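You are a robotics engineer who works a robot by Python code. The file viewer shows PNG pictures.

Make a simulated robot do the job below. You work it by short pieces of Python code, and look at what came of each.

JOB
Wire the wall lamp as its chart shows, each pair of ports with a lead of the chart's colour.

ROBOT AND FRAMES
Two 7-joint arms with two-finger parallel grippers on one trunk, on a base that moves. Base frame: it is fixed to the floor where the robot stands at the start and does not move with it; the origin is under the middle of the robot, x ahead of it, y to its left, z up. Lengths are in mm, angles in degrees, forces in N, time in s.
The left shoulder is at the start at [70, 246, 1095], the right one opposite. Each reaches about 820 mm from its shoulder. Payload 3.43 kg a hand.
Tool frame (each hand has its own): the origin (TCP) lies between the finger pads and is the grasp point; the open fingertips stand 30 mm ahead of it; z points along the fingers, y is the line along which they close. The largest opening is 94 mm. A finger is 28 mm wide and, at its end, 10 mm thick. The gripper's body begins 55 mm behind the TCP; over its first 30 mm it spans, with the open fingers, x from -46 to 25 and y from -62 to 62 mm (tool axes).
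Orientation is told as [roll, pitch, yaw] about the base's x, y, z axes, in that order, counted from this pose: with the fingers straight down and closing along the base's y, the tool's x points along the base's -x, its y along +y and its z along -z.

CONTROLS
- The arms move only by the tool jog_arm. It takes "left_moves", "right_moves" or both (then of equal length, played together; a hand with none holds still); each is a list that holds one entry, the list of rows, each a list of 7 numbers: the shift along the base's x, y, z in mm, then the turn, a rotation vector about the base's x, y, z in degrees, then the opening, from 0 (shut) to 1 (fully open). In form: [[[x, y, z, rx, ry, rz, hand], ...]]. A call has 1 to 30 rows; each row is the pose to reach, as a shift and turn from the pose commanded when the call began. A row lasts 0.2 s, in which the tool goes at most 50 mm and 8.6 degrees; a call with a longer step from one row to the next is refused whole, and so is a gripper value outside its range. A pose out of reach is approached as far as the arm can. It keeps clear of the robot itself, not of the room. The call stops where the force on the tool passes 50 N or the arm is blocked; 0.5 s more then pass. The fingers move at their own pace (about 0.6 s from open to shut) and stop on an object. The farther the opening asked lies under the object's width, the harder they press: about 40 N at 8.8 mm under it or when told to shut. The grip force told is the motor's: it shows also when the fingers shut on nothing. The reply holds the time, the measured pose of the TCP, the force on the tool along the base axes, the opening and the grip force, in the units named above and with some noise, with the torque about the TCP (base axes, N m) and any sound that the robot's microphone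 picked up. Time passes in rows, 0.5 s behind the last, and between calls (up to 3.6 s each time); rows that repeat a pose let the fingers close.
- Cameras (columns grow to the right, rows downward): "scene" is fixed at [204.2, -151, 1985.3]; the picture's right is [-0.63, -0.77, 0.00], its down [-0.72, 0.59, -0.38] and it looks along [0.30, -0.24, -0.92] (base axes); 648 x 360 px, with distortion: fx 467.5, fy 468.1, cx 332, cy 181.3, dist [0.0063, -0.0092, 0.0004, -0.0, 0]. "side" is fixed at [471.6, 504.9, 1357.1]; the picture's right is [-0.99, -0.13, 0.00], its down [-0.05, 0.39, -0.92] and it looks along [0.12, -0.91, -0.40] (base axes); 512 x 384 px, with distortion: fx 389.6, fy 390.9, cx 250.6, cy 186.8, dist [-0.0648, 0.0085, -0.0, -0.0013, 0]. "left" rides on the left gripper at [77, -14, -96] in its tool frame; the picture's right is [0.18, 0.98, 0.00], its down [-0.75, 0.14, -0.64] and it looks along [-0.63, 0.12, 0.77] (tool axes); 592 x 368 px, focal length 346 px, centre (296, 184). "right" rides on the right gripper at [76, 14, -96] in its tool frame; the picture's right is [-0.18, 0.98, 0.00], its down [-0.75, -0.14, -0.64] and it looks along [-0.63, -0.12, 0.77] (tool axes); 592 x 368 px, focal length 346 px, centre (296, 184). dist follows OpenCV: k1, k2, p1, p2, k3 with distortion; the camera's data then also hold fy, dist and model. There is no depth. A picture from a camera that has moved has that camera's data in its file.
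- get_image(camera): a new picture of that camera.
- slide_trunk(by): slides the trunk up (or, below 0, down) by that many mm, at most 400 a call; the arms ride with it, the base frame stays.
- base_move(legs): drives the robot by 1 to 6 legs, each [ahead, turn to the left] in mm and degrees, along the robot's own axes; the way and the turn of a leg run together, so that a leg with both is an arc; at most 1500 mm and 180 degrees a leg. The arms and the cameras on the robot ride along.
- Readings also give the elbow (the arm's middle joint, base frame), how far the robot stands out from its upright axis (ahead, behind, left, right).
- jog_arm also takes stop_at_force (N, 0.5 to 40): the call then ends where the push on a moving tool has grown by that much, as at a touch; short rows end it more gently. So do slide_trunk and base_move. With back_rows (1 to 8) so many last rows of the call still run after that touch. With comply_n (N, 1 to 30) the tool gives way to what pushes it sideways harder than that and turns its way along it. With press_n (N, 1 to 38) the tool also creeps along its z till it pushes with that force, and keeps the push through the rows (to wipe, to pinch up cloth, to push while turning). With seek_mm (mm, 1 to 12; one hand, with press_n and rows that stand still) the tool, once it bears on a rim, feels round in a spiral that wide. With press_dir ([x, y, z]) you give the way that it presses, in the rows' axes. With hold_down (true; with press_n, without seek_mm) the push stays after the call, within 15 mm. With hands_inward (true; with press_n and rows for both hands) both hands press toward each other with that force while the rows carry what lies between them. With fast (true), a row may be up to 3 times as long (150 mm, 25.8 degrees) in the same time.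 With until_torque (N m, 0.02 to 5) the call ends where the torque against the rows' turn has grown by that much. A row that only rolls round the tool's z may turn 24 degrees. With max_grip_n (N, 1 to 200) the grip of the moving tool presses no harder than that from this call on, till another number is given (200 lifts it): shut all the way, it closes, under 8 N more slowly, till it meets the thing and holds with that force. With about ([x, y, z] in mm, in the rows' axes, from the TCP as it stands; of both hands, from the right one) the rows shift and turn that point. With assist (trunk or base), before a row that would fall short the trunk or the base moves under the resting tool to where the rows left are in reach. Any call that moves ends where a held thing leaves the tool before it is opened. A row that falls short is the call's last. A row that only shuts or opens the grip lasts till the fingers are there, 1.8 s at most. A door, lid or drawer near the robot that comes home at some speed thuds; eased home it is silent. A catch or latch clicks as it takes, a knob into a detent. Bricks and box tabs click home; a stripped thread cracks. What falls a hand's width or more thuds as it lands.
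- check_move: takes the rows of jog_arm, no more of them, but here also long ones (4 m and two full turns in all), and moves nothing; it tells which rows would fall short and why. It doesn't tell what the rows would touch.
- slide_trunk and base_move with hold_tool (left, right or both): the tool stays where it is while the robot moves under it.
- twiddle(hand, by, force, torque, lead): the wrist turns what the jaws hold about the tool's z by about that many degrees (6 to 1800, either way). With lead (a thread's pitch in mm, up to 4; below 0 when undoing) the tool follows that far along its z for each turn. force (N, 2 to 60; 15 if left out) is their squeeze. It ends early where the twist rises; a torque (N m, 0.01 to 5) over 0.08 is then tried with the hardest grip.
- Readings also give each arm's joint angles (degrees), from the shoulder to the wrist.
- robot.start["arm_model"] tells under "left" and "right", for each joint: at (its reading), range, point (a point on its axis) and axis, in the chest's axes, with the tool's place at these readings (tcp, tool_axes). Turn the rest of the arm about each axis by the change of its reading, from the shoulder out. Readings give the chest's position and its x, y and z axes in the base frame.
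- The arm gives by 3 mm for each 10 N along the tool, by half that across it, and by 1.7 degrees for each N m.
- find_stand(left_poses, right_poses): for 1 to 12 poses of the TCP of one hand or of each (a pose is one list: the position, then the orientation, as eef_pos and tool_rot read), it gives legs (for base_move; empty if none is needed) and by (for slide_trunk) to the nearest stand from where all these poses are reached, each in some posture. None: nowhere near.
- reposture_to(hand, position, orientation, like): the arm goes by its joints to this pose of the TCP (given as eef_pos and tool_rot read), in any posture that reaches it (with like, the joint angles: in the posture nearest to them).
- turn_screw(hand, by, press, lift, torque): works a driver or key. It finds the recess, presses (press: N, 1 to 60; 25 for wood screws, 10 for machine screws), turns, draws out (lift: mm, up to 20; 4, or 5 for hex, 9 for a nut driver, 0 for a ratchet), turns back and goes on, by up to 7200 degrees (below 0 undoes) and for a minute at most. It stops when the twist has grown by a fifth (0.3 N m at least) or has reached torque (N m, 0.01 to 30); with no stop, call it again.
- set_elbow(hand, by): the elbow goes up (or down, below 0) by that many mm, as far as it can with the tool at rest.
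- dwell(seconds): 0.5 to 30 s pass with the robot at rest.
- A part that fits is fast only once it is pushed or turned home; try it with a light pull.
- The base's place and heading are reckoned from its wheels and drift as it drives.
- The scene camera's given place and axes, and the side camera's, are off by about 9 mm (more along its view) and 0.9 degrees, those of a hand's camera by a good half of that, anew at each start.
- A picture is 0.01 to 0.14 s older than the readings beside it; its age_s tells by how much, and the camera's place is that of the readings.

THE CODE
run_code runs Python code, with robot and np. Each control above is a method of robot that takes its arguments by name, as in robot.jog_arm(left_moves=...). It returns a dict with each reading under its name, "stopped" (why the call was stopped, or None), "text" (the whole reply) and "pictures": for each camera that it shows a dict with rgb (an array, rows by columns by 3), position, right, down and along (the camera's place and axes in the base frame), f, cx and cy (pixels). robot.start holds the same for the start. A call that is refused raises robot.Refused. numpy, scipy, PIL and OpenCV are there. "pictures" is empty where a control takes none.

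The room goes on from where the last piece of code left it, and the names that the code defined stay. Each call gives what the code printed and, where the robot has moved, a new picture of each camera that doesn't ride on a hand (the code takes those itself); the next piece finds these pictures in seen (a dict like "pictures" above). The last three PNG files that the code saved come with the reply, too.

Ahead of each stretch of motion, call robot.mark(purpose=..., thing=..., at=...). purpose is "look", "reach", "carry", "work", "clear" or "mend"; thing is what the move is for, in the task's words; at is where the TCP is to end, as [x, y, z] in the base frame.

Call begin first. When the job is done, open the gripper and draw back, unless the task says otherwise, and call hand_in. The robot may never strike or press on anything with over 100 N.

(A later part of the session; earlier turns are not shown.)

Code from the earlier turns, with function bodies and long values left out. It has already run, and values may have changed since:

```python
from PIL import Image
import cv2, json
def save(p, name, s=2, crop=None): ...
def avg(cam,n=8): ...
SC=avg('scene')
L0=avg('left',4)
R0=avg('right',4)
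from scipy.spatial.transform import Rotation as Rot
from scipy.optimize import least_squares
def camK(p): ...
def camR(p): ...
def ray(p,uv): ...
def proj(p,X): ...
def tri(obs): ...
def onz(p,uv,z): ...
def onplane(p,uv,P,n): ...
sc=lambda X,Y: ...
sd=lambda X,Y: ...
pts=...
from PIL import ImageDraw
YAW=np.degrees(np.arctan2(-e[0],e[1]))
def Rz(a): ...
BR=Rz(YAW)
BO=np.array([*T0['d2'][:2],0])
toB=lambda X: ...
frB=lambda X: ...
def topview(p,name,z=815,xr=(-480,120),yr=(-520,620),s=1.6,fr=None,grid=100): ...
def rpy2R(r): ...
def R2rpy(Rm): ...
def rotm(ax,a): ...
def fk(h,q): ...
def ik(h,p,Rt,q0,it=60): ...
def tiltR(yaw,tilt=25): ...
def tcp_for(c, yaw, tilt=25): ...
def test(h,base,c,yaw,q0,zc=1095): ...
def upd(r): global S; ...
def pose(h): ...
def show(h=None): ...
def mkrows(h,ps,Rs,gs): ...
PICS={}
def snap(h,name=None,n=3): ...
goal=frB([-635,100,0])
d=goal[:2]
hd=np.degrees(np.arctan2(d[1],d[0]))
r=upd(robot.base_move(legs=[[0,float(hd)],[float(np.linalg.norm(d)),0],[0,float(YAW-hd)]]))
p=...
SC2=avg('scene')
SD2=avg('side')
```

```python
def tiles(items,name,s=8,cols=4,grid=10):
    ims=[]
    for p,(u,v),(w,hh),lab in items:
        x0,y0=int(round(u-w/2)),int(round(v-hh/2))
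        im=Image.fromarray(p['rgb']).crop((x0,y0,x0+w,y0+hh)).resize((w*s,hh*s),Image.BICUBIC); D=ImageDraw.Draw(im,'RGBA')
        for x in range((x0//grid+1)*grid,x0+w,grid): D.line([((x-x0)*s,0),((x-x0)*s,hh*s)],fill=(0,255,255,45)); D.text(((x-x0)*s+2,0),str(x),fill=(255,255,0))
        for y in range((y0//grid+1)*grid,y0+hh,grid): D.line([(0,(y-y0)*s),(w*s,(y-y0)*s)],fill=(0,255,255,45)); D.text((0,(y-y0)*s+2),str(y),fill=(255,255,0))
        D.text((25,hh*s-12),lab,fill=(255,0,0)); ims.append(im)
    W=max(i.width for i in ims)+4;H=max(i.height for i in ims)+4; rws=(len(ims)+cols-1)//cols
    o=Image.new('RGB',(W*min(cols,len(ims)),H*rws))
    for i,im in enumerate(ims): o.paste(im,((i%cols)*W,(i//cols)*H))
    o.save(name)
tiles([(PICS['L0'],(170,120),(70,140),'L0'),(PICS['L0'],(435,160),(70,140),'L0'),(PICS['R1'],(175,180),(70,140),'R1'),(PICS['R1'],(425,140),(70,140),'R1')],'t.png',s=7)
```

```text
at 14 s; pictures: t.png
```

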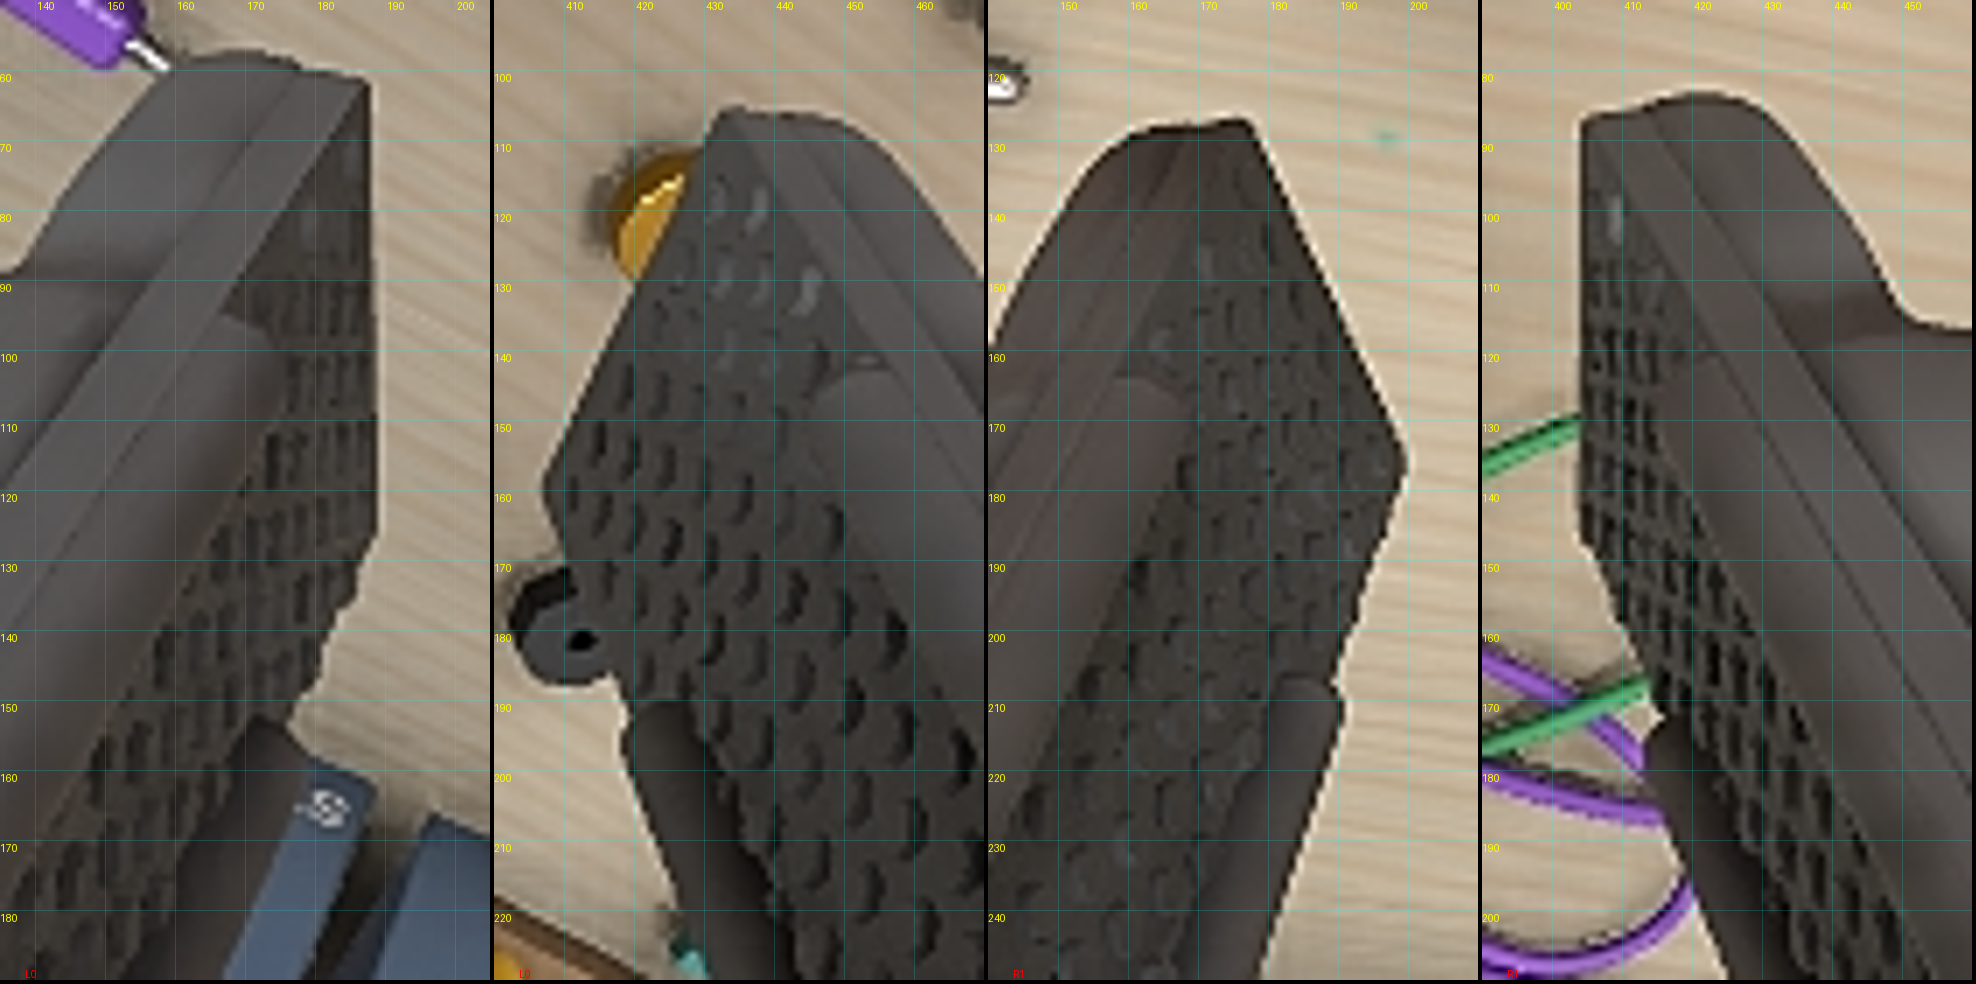

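```python
def blob(p,uv,r=4,it=3,show=False):
    g=p['rgb'].astype(float).mean(2); u,v=uv
    for _ in range(it):
        x0,x1,y0,y1=int(u-r-1),int(u+r+2),int(v-r-1),int(v+r+2)
        x0=max(x0,0);y0=max(y0,0); sub=g[y0:y1,x0:x1]; Y,X=np.mgrid[y0:y0+sub.shape[0],x0:x0+sub.shape[1]]+.5
        m=(X-u)**2+(Y-v)**2<=r*r; hi=np.percentile(sub[m],75); lo=sub[m].min()
        w=np.clip((hi-sub)/(hi-lo)-0.3,0,0.5)*m
        u,v=(w*X).sum()/w.sum(),(w*Y).sum()/w.sum()
    return np.array([u,v])
SC['name']='SC'; PICS['SC']=SC; PICS['SD']=SD2
OBS=[]  # (pic, point, uv, sigma)
for k,(a,b) in pts.items():
    if k in('y1','y2','g1','g2','b1','b2','p5','p6','r3'): sg=1.0
    elif k[:3] in('sup','tim','drv') and k!='supply': sg=.7
    else: sg=.35; a=blob(SC,a,1.8); b=blob(SD2,b,2.2)
    OBS+= [('SC',k,np.array(a),sg),('SD',k,np.array(b),sg)]
OBS.append(('SC','fan',blob(SC,sc(1596,362),1.8),.4)); OBS.append(('SC','sensor',blob(SC,sc(1808,302),1.8),.4))
def addh(pic,d,s,r=3.5):
    for k,uv in d.items():
        b=blob(PICS[pic],np.array(uv)/s,r); OBS.append((pic,k,b,.3))
addh('L2',{'fan':(84,197),'dsens':(360,244),'d4':(584,283),'d3':(692,301),'d2':(798,319),'d1':(901,337),'din':(1002,355),'tout':(1158,381),'starter':(1513,442),'supply':(1691,472)},3,3)
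addh('L2',{'B':(752,608),'A':(998,643)},3,5)
addh('L0',{'tout':(228/8,874/8),'tstart':(537/8,1012/8),'supply':(434/2,389/2)},1,4)
addh('R1',{'fan':(44,776)},3,5)
for pic,s,d in[('R1',3,{'s1':(591,390),'s2':(668,602),'s3':(986,722),'s4':(136,637),'g1t':(751,714),'g2t':(696,662),'p5t':(436,366),'p6t':(424,272)}),
 ('R2',3,{'s1':(1671,244),'s2':(1696,469),'s4':(1111,669),'s5':(1214,495),'s6':(565,702),'g2t':(1725,527),'p5t':(1515,277),'p6t':(1530,174),'r3t':(692,112),'r4t':(572,181)}),
 ('L2',3,{'s3':(1087,173),'g1t':(833,153),'g2t':(776,69),'y1t':(1210,232),'y2t':(1120,238),'p1t':(1535,90),'drvTL':(1078,437),'drvBL':(1052,323),'timTL_':(1128,485)}),
 ('R0',2,{'s6':(217,354),'s5':(571,469),'s1':(775,432),'p5t':(712,426),'p6t':(726,392),'r3t':(380,253)}),
 ('L0',8,{'y2t':(226,467),'y1t':(497,537)})]:
    for k,uv in d.items(): OBS.append((pic,k,np.array(uv)/s,.8))
FING={'left':[((14,-47,30),(187.8,61.5)),((-14,-47,30),(188.8,126.5)),((14,47,30),(432.8,105)),((-14,47,30),(406.5,160.5))],
 'right':[((14,-47,30),(177.3,126.5)),((-14,-47,30),(200.3,176.5)),((14,47,30),(404,86.5)),((-14,47,30),(403.8,146.5))]}
SCR={'left':np.array([(258,748),(638,790),(1447,882),(1738,915)])/3,'right':np.array([(208,946),(460,919),(1146,845),(1462,809)])/3}
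def ortho(M): u,_,v=np.linalg.svd(M); return u@v
NOM={'left':(np.array([76.5,-14.3,-96]),ortho(np.array([[.1832,.983,0],[-.754,.1405,-.641],[-.6303,.1175,.7674]]))),
     'right':(np.array([76.5,14.3,-96]),ortho(np.array([[-.1832,.983,0],[-.754,-.1405,-.641],[-.6303,-.1175,.7674]])))}
def toolcam(h,x=None):
    t,Rc=NOM[h]; x=MOUNT[h] if x is None else x
    Rc=Rc@Rot.from_rotvec(x[3:],degrees=True).as_matrix().T
    return dict(position=t+x[:3],right=Rc[0],down=Rc[1],along=Rc[2],f=345.7,cx=296.,cy=184.)
def place(c,t,Rm): return {**c,'position':Rm@c['position']+t,'right':Rm@c['right'],'down':Rm@c['down'],'along':Rm@c['along']}
def handpose(p):
    t,Rc=NOM[p['hand']]; R2=ortho(camR(p).T@Rc); Rm=ortho(R2+p['R'])
    return (0.65*p['tcp']+0.35*(p['position']-Rm@t)),Rm
PRE={'L0','R0','R1'}
def BA(verbose=True):
    global MOUNT,PT,FIX,HP
    names=sorted({o[1] for o in OBS}); cnt={n:sum(o[1]==n for o in OBS) for n in names}
    names=[n for n in names if cnt[n]>1 or n=='sensor']; hp=sorted({o[0] for o in OBS}-{'SC','SD'})
    X0=[]
    for n in names:
        ob=[(PICS[o[0]],o[2]) for o in OBS if o[1]==n]
        X0.append(tri(ob)[0] if len(ob)>1 else onplane(SC,ob[0][1],BO,BR[:,0]))
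    ports=['supply','starter','tpower','tstart','tout','din','d1','d2','d3','d4','dfan','dsens','fan','sensor']
    def unpack(x):
        m={'left':x[0:6],'right':x[6:12]}; fx={'SC':x[12:18],'SD':x[18:24]}; pre=x[24:27]; scr=x[27:31]; bn=x[31:37]
        dp=dict(zip(hp,x[37:37+6*len(hp)].reshape(-1,6))); P=dict(zip(names,x[37+6*len(hp):].reshape(-1,3)))
        return m,fx,pre,scr,bn,dp,P
    def cams(m,fx,pre,dp):
        C={}
        for k in fx:
            p=PICS[k]; Rm=Rot.from_rotvec(fx[k][3:],degrees=True).as_matrix(); Rc=ortho(camR(p))@Rm.T
            C[k]={**p,'position':p['position']+fx[k][:3],'right':Rc[0],'down':Rc[1],'along':Rc[2]}
        for k in hp:
            p=PICS[k]; t,Rm=handpose(p); t=t+dp[k][:3]; Rm=Rot.from_rotvec(dp[k][3:],degrees=True).as_matrix()@Rm
            if k in PRE: t=Rz(pre[2])@t+np.r_[pre[:2],0]; Rm=Rz(pre[2])@Rm
            C[k]=place(toolcam(p['hand'],m[p['hand']]),t,Rm)
        return C
    ob=[o for o in OBS if o[1] in names]; bypic={k:[o for o in ob if o[0]==k] for k in hp+['SC','SD']}
    def res(x):
        m,fx,pre,scr,bn,dp,P=unpack(x); C=cams(m,fx,pre,dp); r=[]
        for k,os_ in bypic.items():
            r.append(((np.atleast_2d(proj(C[k],np.array([P[o[1]] for o in os_])))-np.array([o[2] for o in os_]))/np.array([[o[3]] for o in os_])).ravel())
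        for h in m:
            c=toolcam(h,m[h]); r.append(((proj(c,np.array([f[0] for f in FING[h]]))-np.array([f[1] for f in FING[h]]))/1.2).ravel())
            r.append(((proj(c,np.array([[scr[0],y,scr[1]] for y in(-scr[2],-scr[3],scr[3],scr[2])]))-SCR[h])/.6).ravel())
            r.append(m[h]/[3,3,3,.4,.4,.4])
        for k in fx: r.append(fx[k]/[9,9,12,.9,.9,.9])
        r.append(pre/[8,8,.7]); r.append([(scr[0]-25)/5])
        for k in dp: r.append(dp[k]/[.5,.5,.5,.08,.08,.08])
        n=Rz(bn[0])[:,0]
        r.append([(P[k]@n-bn[1])/.3 for k in ports]); r.append([(P[k][2]-bn[2])/.3 for k in ports])
        r.append([(P[k]@n-bn[3])/.3 for k in 'ABCD']); r.append([(P[k][2]-bn[4])/.3 for k in 'ABCD'])
        r.append([(P[k][2]-bn[5])/.3 for k in names if k[0]=='s' and k[1].isdigit() or k[-2:]=='BL'])
        return np.concatenate([np.ravel(a) for a in r])
    x0=np.r_[np.zeros(27),25,-62,50,25,-22.2,795,856,833,1001,810,np.zeros(6*len(hp)),np.ravel(X0)]
    sol=least_squares(res,x0,loss='soft_l1',f_scale=2,x_scale='jac',max_nfev=30)
    m,fx,pre,scr,bn,dp,P=unpack(sol.x); C=cams(m,fx,pre,dp); MOUNT=m; PT=P; FIX={k:C[k] for k in fx}; HP=C
    cov=np.sqrt(np.diag(np.linalg.pinv(sol.jac.T@sol.jac)))
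    print('cost',sol.cost,'n',len(sol.fun)-len(x0)); print('mount',m,'+-',cov[:12]); print('fix',fx,'pre',pre,'scr',scr); print('bench',bn,'+-',cov[31:37])
    for o in ob:
        e=proj(C[o[0]],P[o[1]])-o[2]
        if np.linalg.norm(e)>2.2*o[3]: print('  ',o[0],o[1],e)
    for h in m:
        c=toolcam(h); print(h,(proj(c,np.array([f[0] for f in FING[h]]))-np.array([f[1] for f in FING[h]])).ravel(),(proj(c,np.array([[scr[0],y,scr[1]] for y in(-scr[2],-scr[3],scr[3],scr[2])]))-SCR[h]).ravel())
    return bn
bn=BA()
```

```text
cost 603.9597565128076 n 153
mount {'left': array([-3.95, -3.28, -0.24,  0.25, -0.17,  0.03]), 'right': array([ 2.51,  2.17, -1.33,  0.19,  0.03,  0.07])} +- [1.24 0.67 0.95 0.13 0.24 0.2  0.76 0.57 0.78 0.14 0.24 0.18]
fix {'SC': array([ 2.04,  4.6 ,  0.27,  0.18, -0.08,  0.06]), 'SD': array([-0.29,  1.7 , -1.24,  0.02,  0.18,  0.07])} pre [-0.45  1.27  0.  ] scr [ 24.34 -61.31  42.3   22.26]
bench [ -22.32  790.53  858.38  831.04 1002.49  814.2 ] +- [0.24 2.41 2.26 2.49 2.08 2.32]
   SC tstart [0.63 0.88]
   SC d1 [-0.66 -0.44]
   SC d2 [-0.94 -0.38]
   SD d3 [-0.77 -0.23]
   SD dfan [-1.05 -0.78]
   SC dsens [0.34 1.07]
   SD dsens [2.47 0.24]
   SC A [-0.89  0.16]
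   SC sensor [ 1.9  -0.23]
   L2 tout [-1.09 -0.18]
   R1 fan [-0.6  -1.83]
   R1 s2 [ 1.76 -0.32]
   R1 s3 [ 0.17 -1.89]
   R1 s4 [2.91 0.1 ]
   R1 p6t [-0.01  2.09]
   R2 s4 [-1.87 -0.59]
   L2 y2t [ 2.73 -0.52]
   R0 s6 [-5.54 59.7 ]
left [ 4.78 13.01  4.21 10.29 -5.95 10.74 -5.38  8.72] [  0.85  -0.01   2.67   0.82 -15.56  -0.81 -12.33  -0.24]
right [0.68 1.39 1.26 1.98 0.7  3.11 0.04 1.88] [-10.99   0.34  -1.59  -0.34   3.55   0.07  17.43  -0.3 ]
at 14 s; pictures: none, as the robot has not moved
```

```python
def resm(x):
    r=[];scr=x[12:16]
    for h,mm in(('left',x[:6]),('right',x[6:12])):
        c=toolcam(h,mm); r.append(((proj(c,np.array([f[0] for f in FING[h]]))-np.array([f[1] for f in FING[h]]))/.7).ravel())
        r.append(((proj(c,np.array([[scr[0],y,scr[1]] for y in(-scr[2],-scr[3],scr[3],scr[2])]))-SCR[h])/.6).ravel()); r.append(mm/[6,6,6,.5,.5,.5])
    return np.concatenate(r)
so=least_squares(resm,np.r_[np.zeros(12),25,-62,42,22]); print(so.x,so.cost); print(so.fun.reshape(2,-1))
import inspect
OBS=[o for o in OBS if not(o[0]=='R0' and o[1]=='s6')]
```

```text
[ -9.19  -2.48   2.85   0.13  -0.6    0.11   1.1    1.92  -1.87  -0.03   0.23   0.18  24.22 -62.34  38.86  21.34] 6.904469915731942
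[[ 0.06 -0.91  0.43  1.1   0.4  -0.71 -1.31  0.9   0.22 -0.19 -0.2   0.28 -0.26 -0.06  0.32 -0.07 -1.53 -0.41  0.48  0.26 -1.2   0.22]
 [-0.57 -0.58  0.61  0.89  0.14  0.3  -0.47 -0.66  0.11 -0.02 -0.08 -0.17 -0.03 -0.38  0.12  0.57  0.18  0.32 -0.31 -0.07  0.45  0.35]]
at 14 s; pictures: none, as the robot has not moved
```

```python
M0=so.x.copy()
PORTS=['supply','starter','tpower','tstart','tout','din','d1','d2','d3','d4','dfan','dsens','fan','sensor']
def BA():
    global MOUNT,PT,FIX,HP
    names=sorted({o[1] for o in OBS}); cnt={n:sum(o[1]==n for o in OBS) for n in names}
    names=[n for n in names if cnt[n]>1 or n=='sensor']; hp=sorted({o[0] for o in OBS}-{'SC','SD'})
    X0=[]
    for n in names:
        ob=[(PICS[o[0]],o[2]) for o in OBS if o[1]==n]
        X0.append(PT[n] if n in PT else tri(ob)[0])
    def unpack(x):
        m={'left':x[0:6],'right':x[6:12]}; fx={'SC':x[12:18],'SD':x[18:24]}; pre=x[24:27]; scr=x[27:31]; bn=x[31:37]
        dp=dict(zip(hp,x[37:37+6*len(hp)].reshape(-1,6))); P=dict(zip(names,x[37+6*len(hp):].reshape(-1,3)))
        return m,fx,pre,scr,bn,dp,P
    HPOSE={k:handpose(PICS[k]) for k in hp}
    def cams(m,fx,pre,dp):
        C={}
        for k in fx:
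            p=PICS[k]; Rm=Rot.from_rotvec(fx[k][3:],degrees=True).as_matrix(); Rc=ortho(camR(p))@Rm.T
            C[k]={**p,'position':p['position']+fx[k][:3],'right':Rc[0],'down':Rc[1],'along':Rc[2]}
        tc={h:toolcam(h,m[h]) for h in m}
        for k in hp:
            p=PICS[k]; t,Rm=HPOSE[k]; t=t+dp[k][:3]; Rm=Rot.from_rotvec(dp[k][3:],degrees=True).as_matrix()@Rm
            if k in PRE: t=Rz(pre[2])@t+np.r_[pre[:2],0]; Rm=Rz(pre[2])@Rm
            C[k]={**place(tc[p['hand']],t,Rm),'rgb':p['rgb']}
        return C
    ob=[o for o in OBS if o[1] in names]; bypic={k:[o for o in ob if o[0]==k] for k in hp+['SC','SD']}
    def res(x):
        m,fx,pre,scr,bn,dp,P=unpack(x); C=cams(m,fx,pre,dp); r=[]
        for k,os_ in bypic.items():
            r.append(((np.atleast_2d(proj(C[k],np.array([P[o[1]] for o in os_])))-np.array([o[2] for o in os_]))/np.array([[o[3]] for o in os_])).ravel())
        r.append(resm(np.r_[x[:12],scr]))
        for k in fx: r.append(fx[k]/[9,9,14,.9,.9,.9])
        r.append(pre/[8,8,.7])
        for k in dp: r.append(dp[k]/[.5,.5,.5,.08,.08,.08])
        n=Rz(bn[0])[:,0]
        r.append([(P[k]@n-bn[1])/.3 for k in PORTS]); r.append([(P[k][2]-bn[2])/.3 for k in PORTS])
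        r.append([(P[k]@n-bn[3])/.3 for k in 'ABCD']); r.append([(P[k][2]-bn[4])/.3 for k in 'ABCD'])
        r.append([(P[k][2]-bn[5])/.3 for k in names if k[0]=='s' and k[1].isdigit() or k[-2:]=='BL'])
        return np.concatenate([np.ravel(a) for a in r])
    x0=np.r_[M0[:12],np.zeros(15),M0[12:],-22.2,793,856,831,1001,810,np.zeros(6*len(hp)),np.ravel(X0)]
    sol=least_squares(res,x0,method='lm',max_nfev=4000)
    sol=least_squares(res,sol.x,loss='soft_l1',f_scale=2,max_nfev=15)
    m,fx,pre,scr,bn,dp,P=unpack(sol.x); C=cams(m,fx,pre,dp); MOUNT=m; PT=P; FIX={k:C[k] for k in fx}; HP=C
    cov=np.sqrt(np.diag(np.linalg.pinv(sol.jac.T@sol.jac)))
    print('cost',sol.cost,'n',len(sol.fun)-len(x0)); print('mount',m,'+-',cov[:12]); print('fix',fx,'pre',pre,'scr',scr); print('bench',bn,'+-',cov[31:37])
    for o in ob:
        e=proj(C[o[0]],P[o[1]])-o[2]
        if np.linalg.norm(e)>2.2*o[3]: print('  ',o[0],o[1],e)
    return bn
bn=BA()
for k in PT: print(k,toB(PT[k]).round(1),end='; ')
```

```text
cost 51.19623835065433 n 150
mount {'left': array([-9.31, -2.46,  2.76,  0.15, -0.54,  0.06]), 'right': array([ 1.  ,  1.78, -1.98, -0.1 ,  0.28,  0.15])} +- [0.5  0.23 0.38 0.07 0.22 0.1  0.51 0.24 0.41 0.07 0.21 0.11]
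fix {'SC': array([ 5.51,  6.78, -7.03,  0.38, -0.54, -0.37]), 'SD': array([ 2.52,  9.11, -0.08, -0.09, -0.28,  0.01])} pre [2.49 2.4  0.11] scr [ 24.28 -62.48  38.74  21.27]
bench [ -22.8   796.07  861.89  834.51 1006.5   817.27] +- [0.13 1.59 1.51 1.67 1.51 1.62]
   SC tstart [0.35 1.11]
   SD dfan [-1.27 -0.3 ]
   SC dsens [0.42 0.81]
   SD dsens [2.55 0.57]
A [  37.8  106.6 1006.5]; B [  37.    16.3 1006.5]; C [  36.1  -74.  1006.5]; D [  35.2 -164.5 1006.5]; b1 [-133.2 -133.   824.7]; b2 [-112.2 -167.9  827.1]; d1 [ -1.1  63.7 861.8]; d2 [ -1.5  17.6 861.9]; d3 [ -1.9 -28.4 861.9]; d4 [ -2.4 -74.5 861.8]; dfan [  -2.9 -121.8  861.8]; din [ -0.6 109.7 861.9]; drvBL [  2.3 137.9 817.3]; drvTL [  1.4 137.8 917. ]; dsens [  -3.1 -166.7  862. ]; fan [  -4.3 -274.1  861.9]; g1 [-83.3  41.1 824.7]; g1t [-62.   22.7 822.9]; g2 [-111.6   13.6  825.8]; g2t [-91.7  -5.2 822.7]; p5 [-217.7 -132.1  826.8]; p5t [-221.4 -108.3  823.5]; p6 [-255.7 -135.2  824.5]; p6t [-256.7 -109.8  823.3]; r3 [-299.5 -355.8  826.6]; r3t [-324.8 -359.7  825.4]; s1 [-219.5  -55.7  817.3]; s2 [-120.   -20.6  817.3]; s3 [-71.6 133.8 817.2]; s4 [ -51.4 -249.7  817.3]; s5 [-143.8 -204.5  817.3]; sensor [  -5.5 -399.7  861.9]; starter [  1.8 362.  861.9]; supBL [  7.  530.2 817.3]; supTL [  4.1 529.9 906.4]; supTLb [ 87.9 529.8 903.5]; supply [  2.8 456.8 861.9]; timTL [  2.  307.7 945.6]; tout [  0.2 183.8 861.9]; tpower [  1.1 280.1 861.9]; tstart [  0.7 231.7 861.9]; y1 [-80.9 188.6 825.3]; y1t [-56.5 196.2 820.8]; y2 [-71.  148.5 825.1]; y2t [-46.3 157.  821.8];
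at 14 s; pictures: none, as the robot has not moved
```

```python
YAW=bn[0]; BR=Rz(YAW); BO=np.array([*PT['d2'][:2],0]); ZT=bn[5]
PB={k:toB(PT[k]) for k in PORTS+list('ABCD')}
for k,v in PB.items(): print(k,v.round(1),end='; ')
def inB(c): return {**c,'position':toB(c['position']),'right':c['right']@BR,'down':c['down']@BR,'along':c['along']@BR}
def score(rgb,col):
    R_,G,B=[rgb[...,i].astype(float)+4 for i in range(3)]
    s={'red':((R_-G)/(R_+G)-.06)/.5,'purple':(np.minimum((B-G)/(B+G)+.08,2*(R_-G)/(R_+G)+.1))/.42,'yellow':((G-B)/(G+B)-.12)/.45,'green':((G-R_)/(G+R_)+.04)/.45,'blue':((B-R_)/(B+R_)+.12)/.62}[col]
    return np.clip((s-.5)*1.8+.5,0,1)
sph=np.array([[np.cos(a)*np.cos(b),np.sin(a)*np.cos(b),np.sin(b)] for a in np.radians(np.arange(0,360,30)) for b in np.radians([-90,-60,-30,0,30,60,90])])
cor=np.array([[i,j,k] for i in(-1,1) for j in(-1,1) for k in(-1,1)],float)
circ=np.array([[0,np.cos(a),np.sin(a)] for a in np.radians(np.arange(0,360,30))])
DIM=[30,14,14,2.5,14,4.5,2.8]
def parts(dim):
    L,W,H,r,cl,r1,r2=dim
    body=(cor[:,None]*(np.array([L,W,H])/2-r)+r*sph[None]).reshape(-1,3)
    cone=np.r_[circ*r1+[-L/2,0,0],circ*r2+[-L/2-cl,0,0]]
    cab=np.r_[circ*1.9+[-L/2-cl,0,0],circ*1.9+[-L/2-cl-10,0,0]]
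    return body,cone,cab
def pin(c,X):
    Xc=(X-c['position'])@camR(c).T; return Xc[...,:2]/Xc[...,2:]*c['f']+[c['cx'],c['cy']]
def sdf(poly,Q):
    idx=cv2.convexHull(poly.astype(np.float32),returnPoints=False).ravel(); H=poly[idx]; E=np.roll(H,-1,0)-H
    ln=np.linalg.norm(E,axis=1); k=ln>1e-3; H=H[k]; N=np.c_[E[k,1],-E[k,0]]/ln[k,None]
    if ((H.mean(0)-H)*N).sum(1).mean()>0: N=-N
    return (Q@N.T-(H*N).sum(1)).max(1)
def plugR(x): return Rot.from_euler('xyz',[x[5],-x[4],x[3]],degrees=True).as_matrix()
def fitplug(cs,col,x0,sig=(30,30,.3,30,.5,.5),dim=None,fitdim=False,mask=None,its=2):
    """x = centre xyz, yaw, pitch(up +), roll in the cameras' frame"""
    dim=np.array(DIM if dim is None else dim,float); x0=np.array(x0,float); x=x0.copy(); cs=cs if isinstance(cs,list) else [cs]
    for it,(band,soft) in enumerate([(12,3.),(4,.7)][-its:]):
        data=[]
        for c in cs:
            ps=[pin(c,q@plugR(x).T+x[:3]) for q in parts(dim)]; a=np.vstack(ps)
            lo=np.clip(a.min(0)-band-1,0,[591,367]).astype(int); hi=np.clip(a.max(0)+band+1,1,[592,368]).astype(int)
            Y,X=np.mgrid[lo[1]:hi[1],lo[0]:hi[0]]; Q=np.c_[X.ravel(),Y.ravel()]+.5
            d=np.minimum(sdf(ps[0],Q),sdf(ps[1],Q)); k=abs(d)<band
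            if 'occ' in c: k&=~c['occ'][Y.ravel(),X.ravel()]
            data.append((c,Q[k],score(c['rgb'][lo[1]:hi[1],lo[0]:hi[0]],col).ravel()[k]))
        def f(z):
            dm=z[6:] if fitdim else dim; r=[]
            for c,Q,sv in data:
                d=np.min([sdf(pin(c,q@plugR(z).T+z[:3]),Q) for q in parts(dm)],0); r.append(1/(1+np.exp(np.clip(2*d/soft,-30,30)))-sv)
            r.append((z[:6]-x0)/np.array(sig)*.5)
            if fitdim: r.append((z[6:]-dim)/3*.5)
            return np.concatenate(r)
        z0=np.r_[x,dim] if fitdim else x
        so_=least_squares(f,z0,jac=lambda z:np.array([(f(z+.05*e)-f(z-.05*e))/.1 for e in np.eye(len(z))]).T,max_nfev=25)
        x=so_.x[:6]
        if fitdim: dim=so_.x[6:]
    return (x,dim,np.sqrt(np.mean(so_.fun**2))) if fitdim else (x,np.sqrt(np.mean(so_.fun**2)))
def overlay(c,xs,s=6,size=(110,90),dim=None,pl=12,marks=(),center=None):
    dim=DIM if dim is None else dim
    u=pin(c,np.array(xs[0][:3])) if center is None else center; x0,y0=int(u[0]-size[0]/2),int(u[1]-size[1]/2)
    im=Image.fromarray(c['rgb']).crop((x0,y0,x0+size[0],y0+size[1])).resize((size[0]*s,size[1]*s),Image.BICUBIC); D=ImageDraw.Draw(im)
    for x in xs:
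        pp=np.r_[circ*2.75+[dim[0]/2,0,0],circ*2.75+[dim[0]/2+pl,0,0]]
        for q in parts(dim)[:2]+(pp,):
            H=cv2.convexHull(((pin(c,q@plugR(x).T+x[:3])-[x0,y0])*s).astype(np.float32)).reshape(-1,2); D.line([tuple(a) for a in np.r_[H,H[:1]]],fill=(0,255,255))
    for m in marks:
        a=(np.array(m)-[x0,y0])*s; D.line([(a[0]-8,a[1]),(a[0]+8,a[1])],fill=(0,255,0)); D.line([(a[0],a[1]-8),(a[0],a[1]+8)],fill=(0,255,0))
    return im
def sheet(ims,name,cols=3):
    W=max(i.width for i in ims)+4;H=max(i.height for i in ims)+4; o=Image.new('RGB',(W*min(cols,len(ims)),H*((len(ims)+cols-1)//cols)))
    for i,im in enumerate(ims): o.paste(im,((i%cols)*W,(i//cols)*H))
    o.save(name)
C={k:inB(v) for k,v in HP.items()}; ims=[]; print()
for key,col,yaw,views in[('p5','purple',97,['R2','R1','R0']),('p6','purple',92,['R2','R1','R0']),('r3','red',-171,['R2','R0']),('y2','yellow',18,['L2','L0']),('g1','green',-41,['L2','R1'])]:
    x,dm,e=fitplug([C[v] for v in views],col,[*toB(PT[key]),yaw,0,0],sig=(30,30,3,30,3,5),fitdim=True); print(key,x,dm,e)
    ims+=[overlay(C[v],[x],dim=dm,size=(70,60)) for v in views]
sheet(ims,'t.png',4)
```

```text
supply [  0.1 439.3 861.9]; starter [  0.  344.4 861.9]; tpower [  0.1 262.5 861.9]; tstart [  0.2 214.2 861.9]; tout [  0.1 166.2 861.9]; din [  0.1  92.1 861.9]; d1 [ -0.   46.1 861.8]; d2 [  0.    0.  861.9]; d3 [  0.1 -46.  861.9]; d4 [  0.1 -92.1 861.8]; dfan [  -0.  -139.4  861.8]; dsens [   0.2 -184.2  862. ]; fan [   0.1 -291.7  861.9]; sensor [   0.  -417.3  861.9]; A [  38.5   89.4 1006.5]; B [  38.5   -0.9 1006.5]; C [  38.5  -91.2 1006.5]; D [  38.5 -181.7 1006.5]; 
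p5 [-216.52 -151.5   825.66   95.22   -2.47   -5.33] [27.88 13.84 12.45  3.47 16.17  4.75  2.01] 0.12435465120213912
p6 [-254.45 -153.74  825.06   87.98   -0.9    -4.55] [27.82 13.63 12.68  3.42 20.01  4.48  1.66] 0.1240766358930703
r3 [-296.2  -376.65  825.83 -170.57    4.15    8.24] [27.04 13.63  9.16  2.29 18.53  5.25  1.82] 0.11986284896942151
y2 [-73.03 130.5  823.91  16.51  -1.84   0.99] [29.4  13.24 13.03  4.69 16.5   4.67  1.35] 0.12423014559553149
g1 [-81.96  22.31 823.6  -38.54   1.53   1.04] [28.82 12.72 13.4   4.38 18.14  4.16  1.29] 0.09349007589704703
at 14 s; pictures: t.png
```

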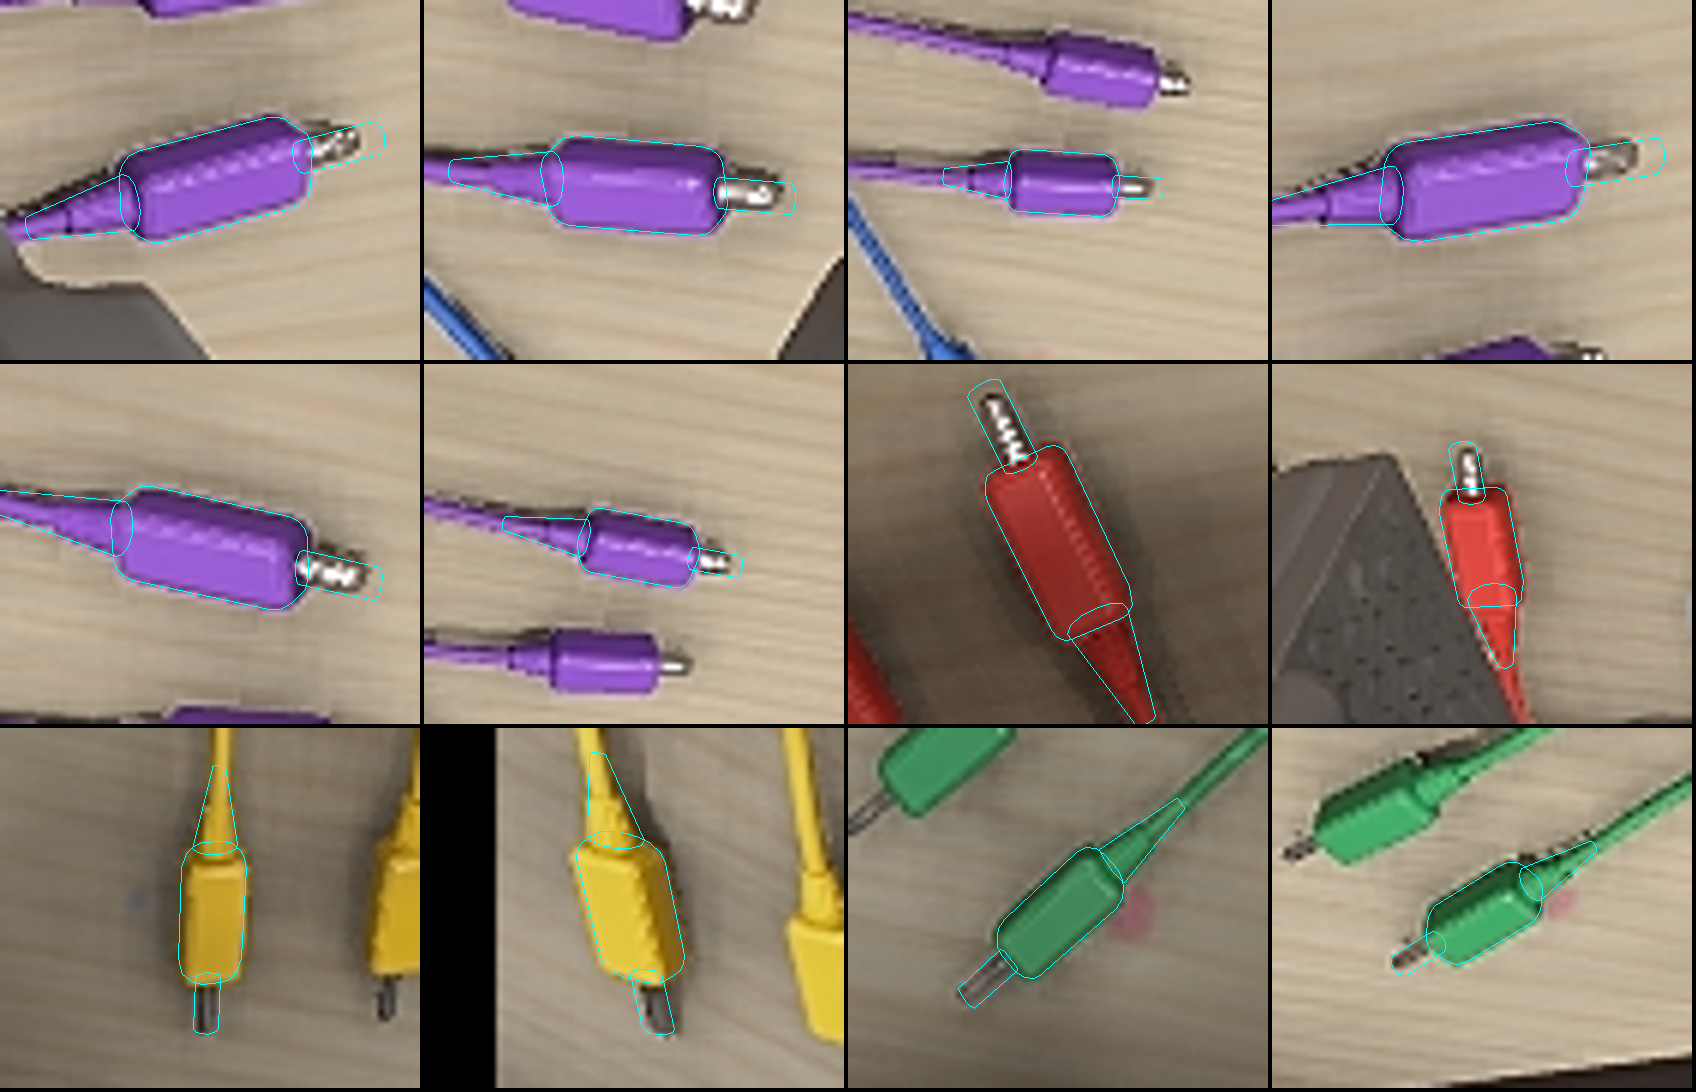

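```python
from scipy.interpolate import PchipInterpolator
DIM=[28,13.2,13,2.8,16,4.6,1.9]; ZP=ZT+6.7
def fixed(k,n=4):
    p=avg({'SC':'scene','SD':'side'}[k],n); K,d=camK(p); K2=np.array([[p['f'],0,p['cx']-.5],[0,p['f'],p['cy']-.5],[0,0,1]]); K=K.copy(); K[:2,2]-=.5
    c=inB({a:FIX[k][a] for a in('position','right','down','along')}); c.update(f=p['f'],cx=p['cx'],cy=p['cy'],rgb=cv2.undistort(p['rgb'],K,d,None,K2)); return c
ident=lambda X:X
def top(c,name=None,z=None,**kw): return topview(c,name,z=ZT+4 if z is None else z,fr=ident,**kw)
CMD={h:pose(h) for h in('left','right')}; GR={'left':1.,'right':1.}; YT={}
def stateB(h):
    p,Rm=CMD[h]; r=R2rpy(BR.T@Rm); y=r[2]
    if h in YT: y+=360*round((YT[h]-y)/360)
    return np.r_[toB(p),y,-r[1],r[0],GR[h]*94]
def RB(w): return BR@rpy2R([w[5],-w[4],w[3]])
def traj(h,wps,v=38,w=7.6,nmin=3,ramp=3):
    W=np.array([stateB(h)]+[np.array(x,float) for x in wps])
    cost=lambda A:np.maximum(np.linalg.norm(np.diff(A[:,:3],axis=0),axis=1)/v,np.linalg.norm(np.diff(A[:,3:6],axis=0),axis=1)/w)+1e-4
    t=np.r_[0,np.cumsum(cost(W)+.05)]; F=PchipInterpolator(t,W); A=F(np.linspace(0,t[-1],600)); s=np.r_[0,np.cumsum(cost(A))]
    n=nmin
    while True:
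        i=np.arange(n); sp=np.minimum(1,np.minimum((i+1)/ramp,(n-i)/(ramp+.5)))
        if sp.sum()>=s[-1]: break
        n+=1
    u=np.cumsum(sp)/sp.sum()*s[-1]
    return np.array([np.interp(u,s,A[:,k]) for k in range(7)]).T
def rowsB(h,A):
    p0,R0_=CMD[h]
    return [[*map(float,frB(a[:3])-p0),*map(float,Rot.from_matrix(RB(a)@R0_.T).as_rotvec(degrees=True)),float(np.clip(a[6]/94,0,1))] for a in A]
def check(h,A): 
    A=A if len(A)<=30 else A[np.linspace(0,len(A)-1,30).astype(int)]
    print(len(A),robot.check_move(**{h+'_moves':[rowsB(h,A)]})['text'])
def sync(h): CMD[h]=pose(h)
def run(d,quiet=False,**kw):
    n=max(len(A) for A in d.values()); d={h:np.r_[A,np.repeat(A[-1:],n-len(A),0)] for h,A in d.items()}
    k=int(np.ceil(n/30)); cuts=np.linspace(0,n,k+1).astype(int)
    for a,b in zip(cuts[:-1],cuts[1:]):
        r=upd(robot.jog_arm(**{h+'_moves':[rowsB(h,A[a:b])] for h,A in d.items()},**kw)); bad=False
        for h,A in d.items():
            e=A[b-1]; CMD[h]=(frB(e[:3]),RB(e)); GR[h]=e[6]/94; YT[h]=e[3]
            p,Rm=pose(h); err=(p-CMD[h][0])@BR; ea=Rot.from_matrix(Rm@CMD[h][1].T).as_rotvec(degrees=True)@BR
            if r['stopped'] or 'press_n' in kw or np.linalg.norm(err)>6: sync(h); bad=bool(r['stopped']) or np.linalg.norm(err)>6
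            if not quiet: print(h,'err',err.round(1),ea.round(1)); show(h)
        ex=[l for l in r['text'].split('\n') if not l.startswith(('left_','right_','clock','trunk travel','robot x','stands out','chest '))]
        if ex: print(ex)
        if bad: break
    return r
def go(h,wps,**kw):
    tk={k:kw.pop(k) for k in('v','w','nmin','ramp') if k in kw}
    return run({h:traj(h,wps,**tk)},**kw)
TILT=20; AHEAD=12.4; BELOW=27.2
def at(c,yaw,op,back=0,up=0,tilt=TILT):
    d=Rz(yaw)[:,0]; return np.r_[np.array(c[:3],float)-(AHEAD+back)*d+[0,0,BELOW+up],yaw,tilt,0,op]
def mark(pur,thing,w): robot.mark(purpose=pur,thing=thing,at=[float(x) for x in frB(w[:3]).round(1)])
def hcam(h,n=4,name=None,usecmd=True):
    p=snap(h,name,n); t,Rm=handpose(p)
    c=inB(place(toolcam(h),t,Rm)); c.update(rgb=p['rgb'],tcp=toB(t),R=BR.T@Rm); return c
cs=fixed('SC'); cd=fixed('SD'); ims=[]; PL={}
for k,g in{'r1':(-303,294,-141),'r2':(-277,262,-141)}.items():
    PL[k],e=fitplug([cd],'red',[g[0],g[1],ZP,g[2],0,0]); print(k,PL[k],e); ims+=[overlay(cd,[PL[k]],size=(60,40),s=8)]
sheet(ims,'t.png')
x=PL['r1']; w=at(x,x[3],32,back=8,up=55)
A=traj('left',[[-230,200,1080,-60,8,0,70],w]); check('left',A); print(A[[0,-1]])
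```

```text
r1 [-298.75  294.19  823.95 -136.71   -0.07    0.01] 0.10955309525621444
r2 [-271.6   262.68  823.95 -136.8    -0.05   -0.01] 0.10569135524712864
21 every row is in reach
[[-157.56   26.78 1177.59   -2.25    0.3     0.     93.12]
 [-283.9   308.17  906.15 -136.71   20.      0.     32.  ]]
at 14 s; pictures: scene, side, t.png
```

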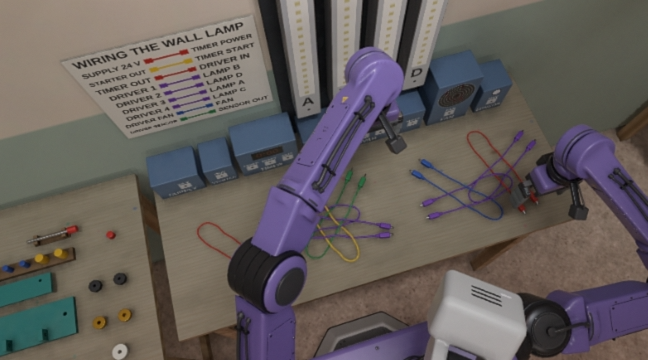

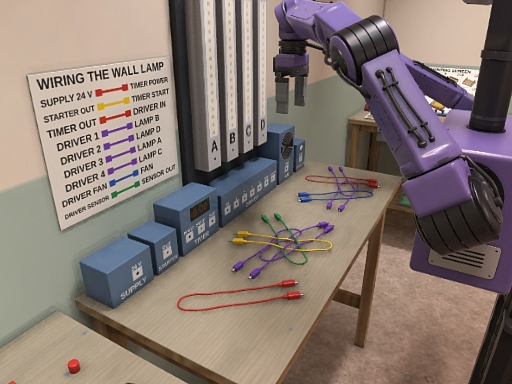

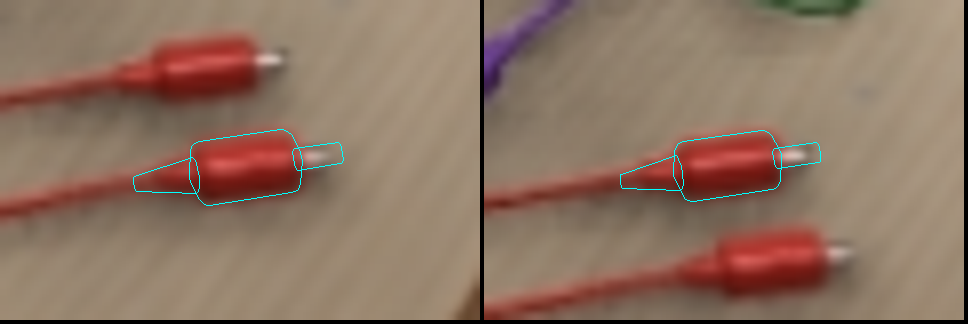

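```python
mark('reach','red lead',at(x,x[3],32))
run({'left':A})
c=hcam('left',name='L3'); save(c,'left.png',2)
x2,e=fitplug(c,'red',x); print(x2,e); x3,e=fitplug([c,cd],'red',x,sig=(30,30,3,30,.5,.5)); print(x3,e)
sheet([overlay(c,[x2]),overlay(c,[x3])],'t.png')
```

```text
left err [ 1.1 -0.7 -1.2] [-0.3  0.1 -0.3]
left B [-282.8  307.4  904.9] rpyB [   0.2  -20.3 -137.1] F(B) [-0.2  0.2 -0.1] open 31.9 grip 0.1 q [120, 73, 56, 127, -37, -96, -60]
t 18.7 stopped None
["left joints allow a turn about the tool's z of: [120.0, -320.0]"]
[-302.11  291.78  822.72 -139.13   -0.92    1.83] 0.162547568327624
[-302.03  291.84  822.77 -139.1    -0.98    1.85] 0.1695725523003909
at 19 s; pictures: scene, side, left.png, t.png
```

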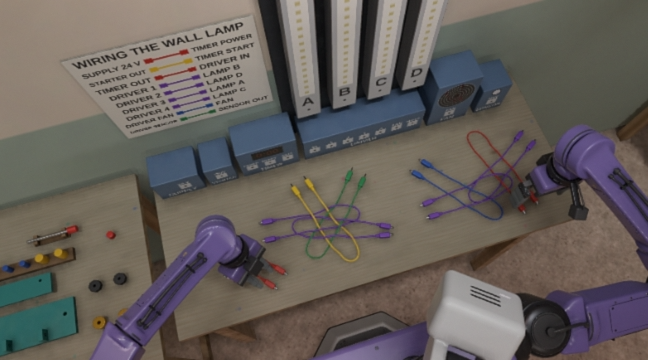

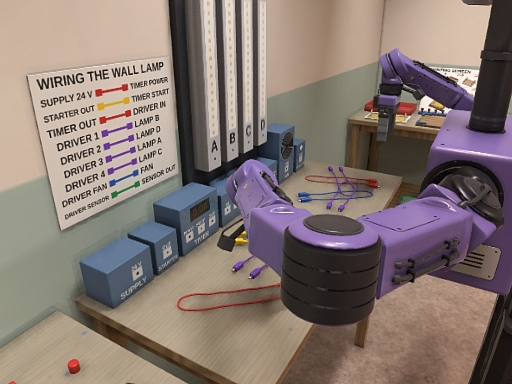

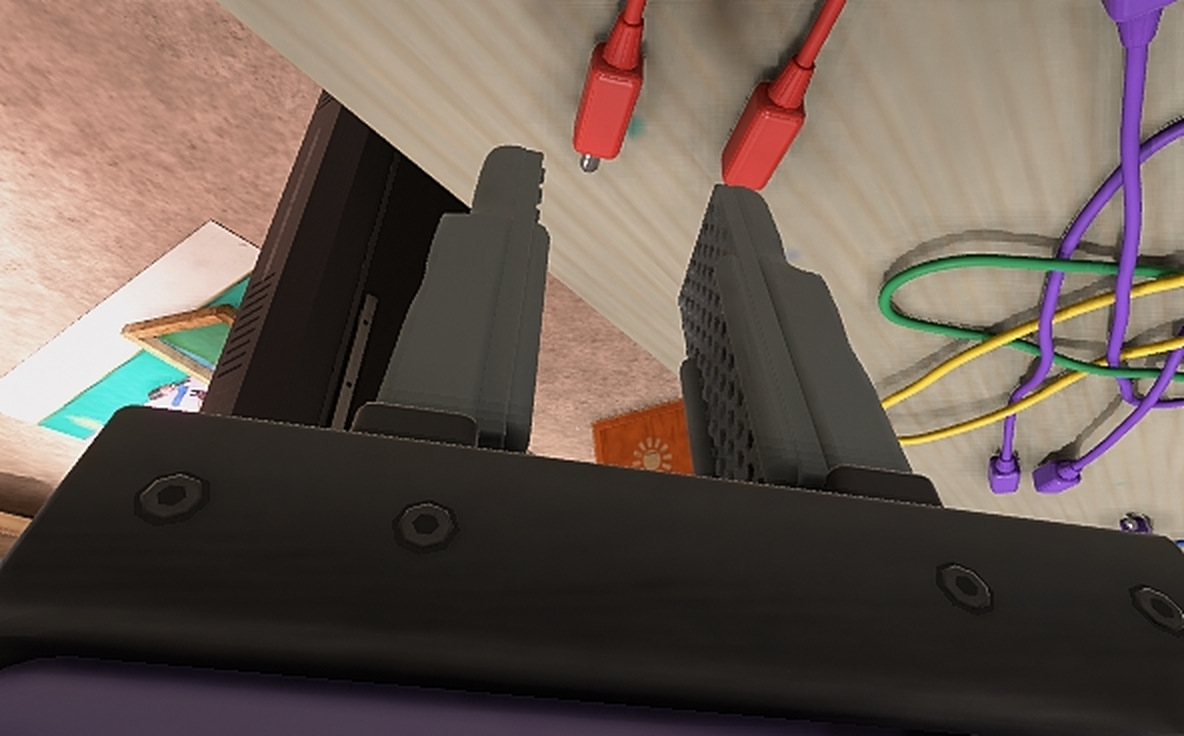

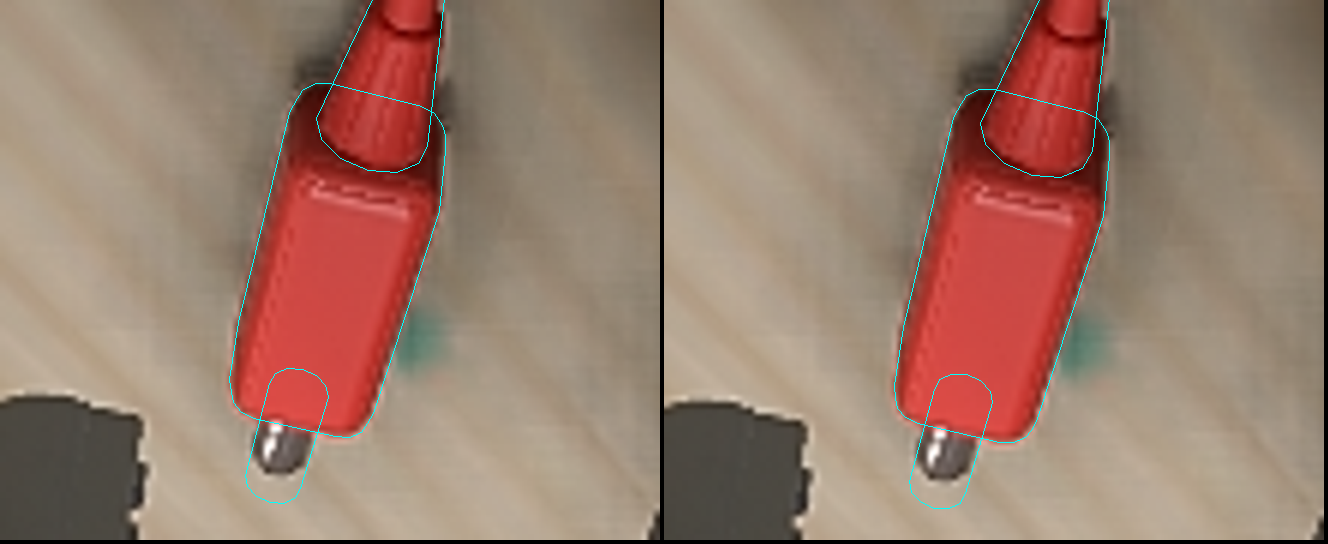

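```python
DIM=[28,12.4,12.4,2.5,16,4.3,1.9]
x1,dm,e=fitplug([c],'red',[*x2[:2],ZT+6.2,x2[3],0,0],sig=(30,30,.02,30,.02,.02),fitdim=True); print(x1,dm,e)
x4,dm4,e=fitplug([c,C['R1']],'red',[*x2[:2],ZT+6.2,x2[3],0,0],sig=(30,30,3,30,.02,.02),fitdim=True); print(x4,dm4,e)
sheet([overlay(c,[x1],dim=dm,pl=9.5),overlay(c,[x4],dim=dm4,pl=9.5),overlay(C['R1'],[x4],dim=dm4,pl=9.5)],'t.png')
```

```text
[-301.68  292.27  823.47 -139.37    0.      0.  ] [27.68 12.41 12.51  2.56 16.2   4.89  1.59] 0.0953860961495031
[-300.69  293.48  825.32 -139.57    0.      0.  ] [27.17 12.24 12.31  2.49 18.06  4.81  1.17] 0.14575868353182994
at 19 s; pictures: t.png
```

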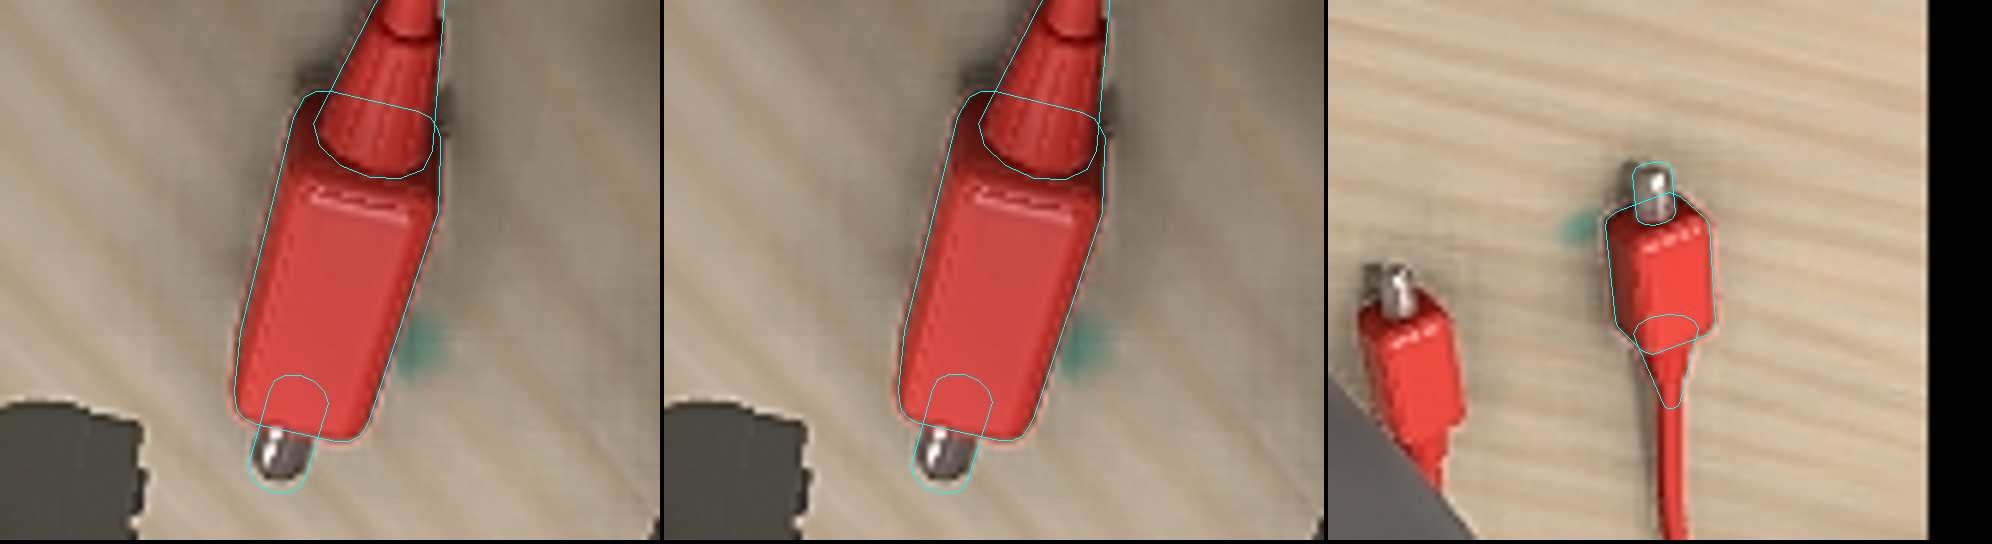

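```python
DIM=[27.6,12.4,12.4,2.5,16,4.8,1.7]
def blend(h,k=.45):
    p,Rm=pose(h); p0,R0_=CMD[h]
    CMD[h]=(p0+k*(p-p0),Rot.from_rotvec(k*Rot.from_matrix(Rm@R0_.T).as_rotvec()).as_matrix()@R0_)
blend('left')
x=np.array([-301.3,292.7,ZT+6.2,-139.4,0,0]); PL['r1']=x; BELOW=27.5
go('left',[at(x,x[3],30,up=25),at(x,x[3],30,up=4)],v=20); blend('left')
A=np.array([at(x,x[3],30,up=u) for u in np.arange(3,-5.1,-1)])
run({'left':A},stop_at_force=2.5)
c=hcam('left'); save(c,'left.png',2); print(c['tcp'])
```

```text
left err [-1.1 -0.2 -2. ] [ 0.2 -0.1 -0. ]
left B [-293.   300.6  853. ] rpyB [  -0.1  -19.8 -139.4] F(B) [ 0.2  0.4 -0.1] open 30.5 grip 0.0 q [111, 71, 56, 128, -47, -88, -64]
t 20.1 stopped None
["left joints allow a turn about the tool's z of: [110.0, -330.0]"]
left err [ 1.3 -0.5  6.5] [ 0.2 -0.2 -0. ]
left B [-290.6  300.3  852.5] rpyB [   0.   -19.7 -139.4] F(B) [ 0.6 -0.4 -0.5] open 30.5 grip 0.0 q [111, 71, 55, 128, -47, -87, -64]
t 21.9 stopped stopped in row 6 (left hand): the force on the tool changed by as much as was asked; the commanded pose now lies on the row's line, as far along as the tool got
["left joints allow a turn about the tool's z of: [110.0, -330.0]", "stopped in row 6 (left hand): the force on the tool changed by as much as was asked; the commanded pose now lies on the row's line, as far along as the tool got"]
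[-290.44  300.25  852.54]
at 22 s; pictures: scene, side, left.png
```

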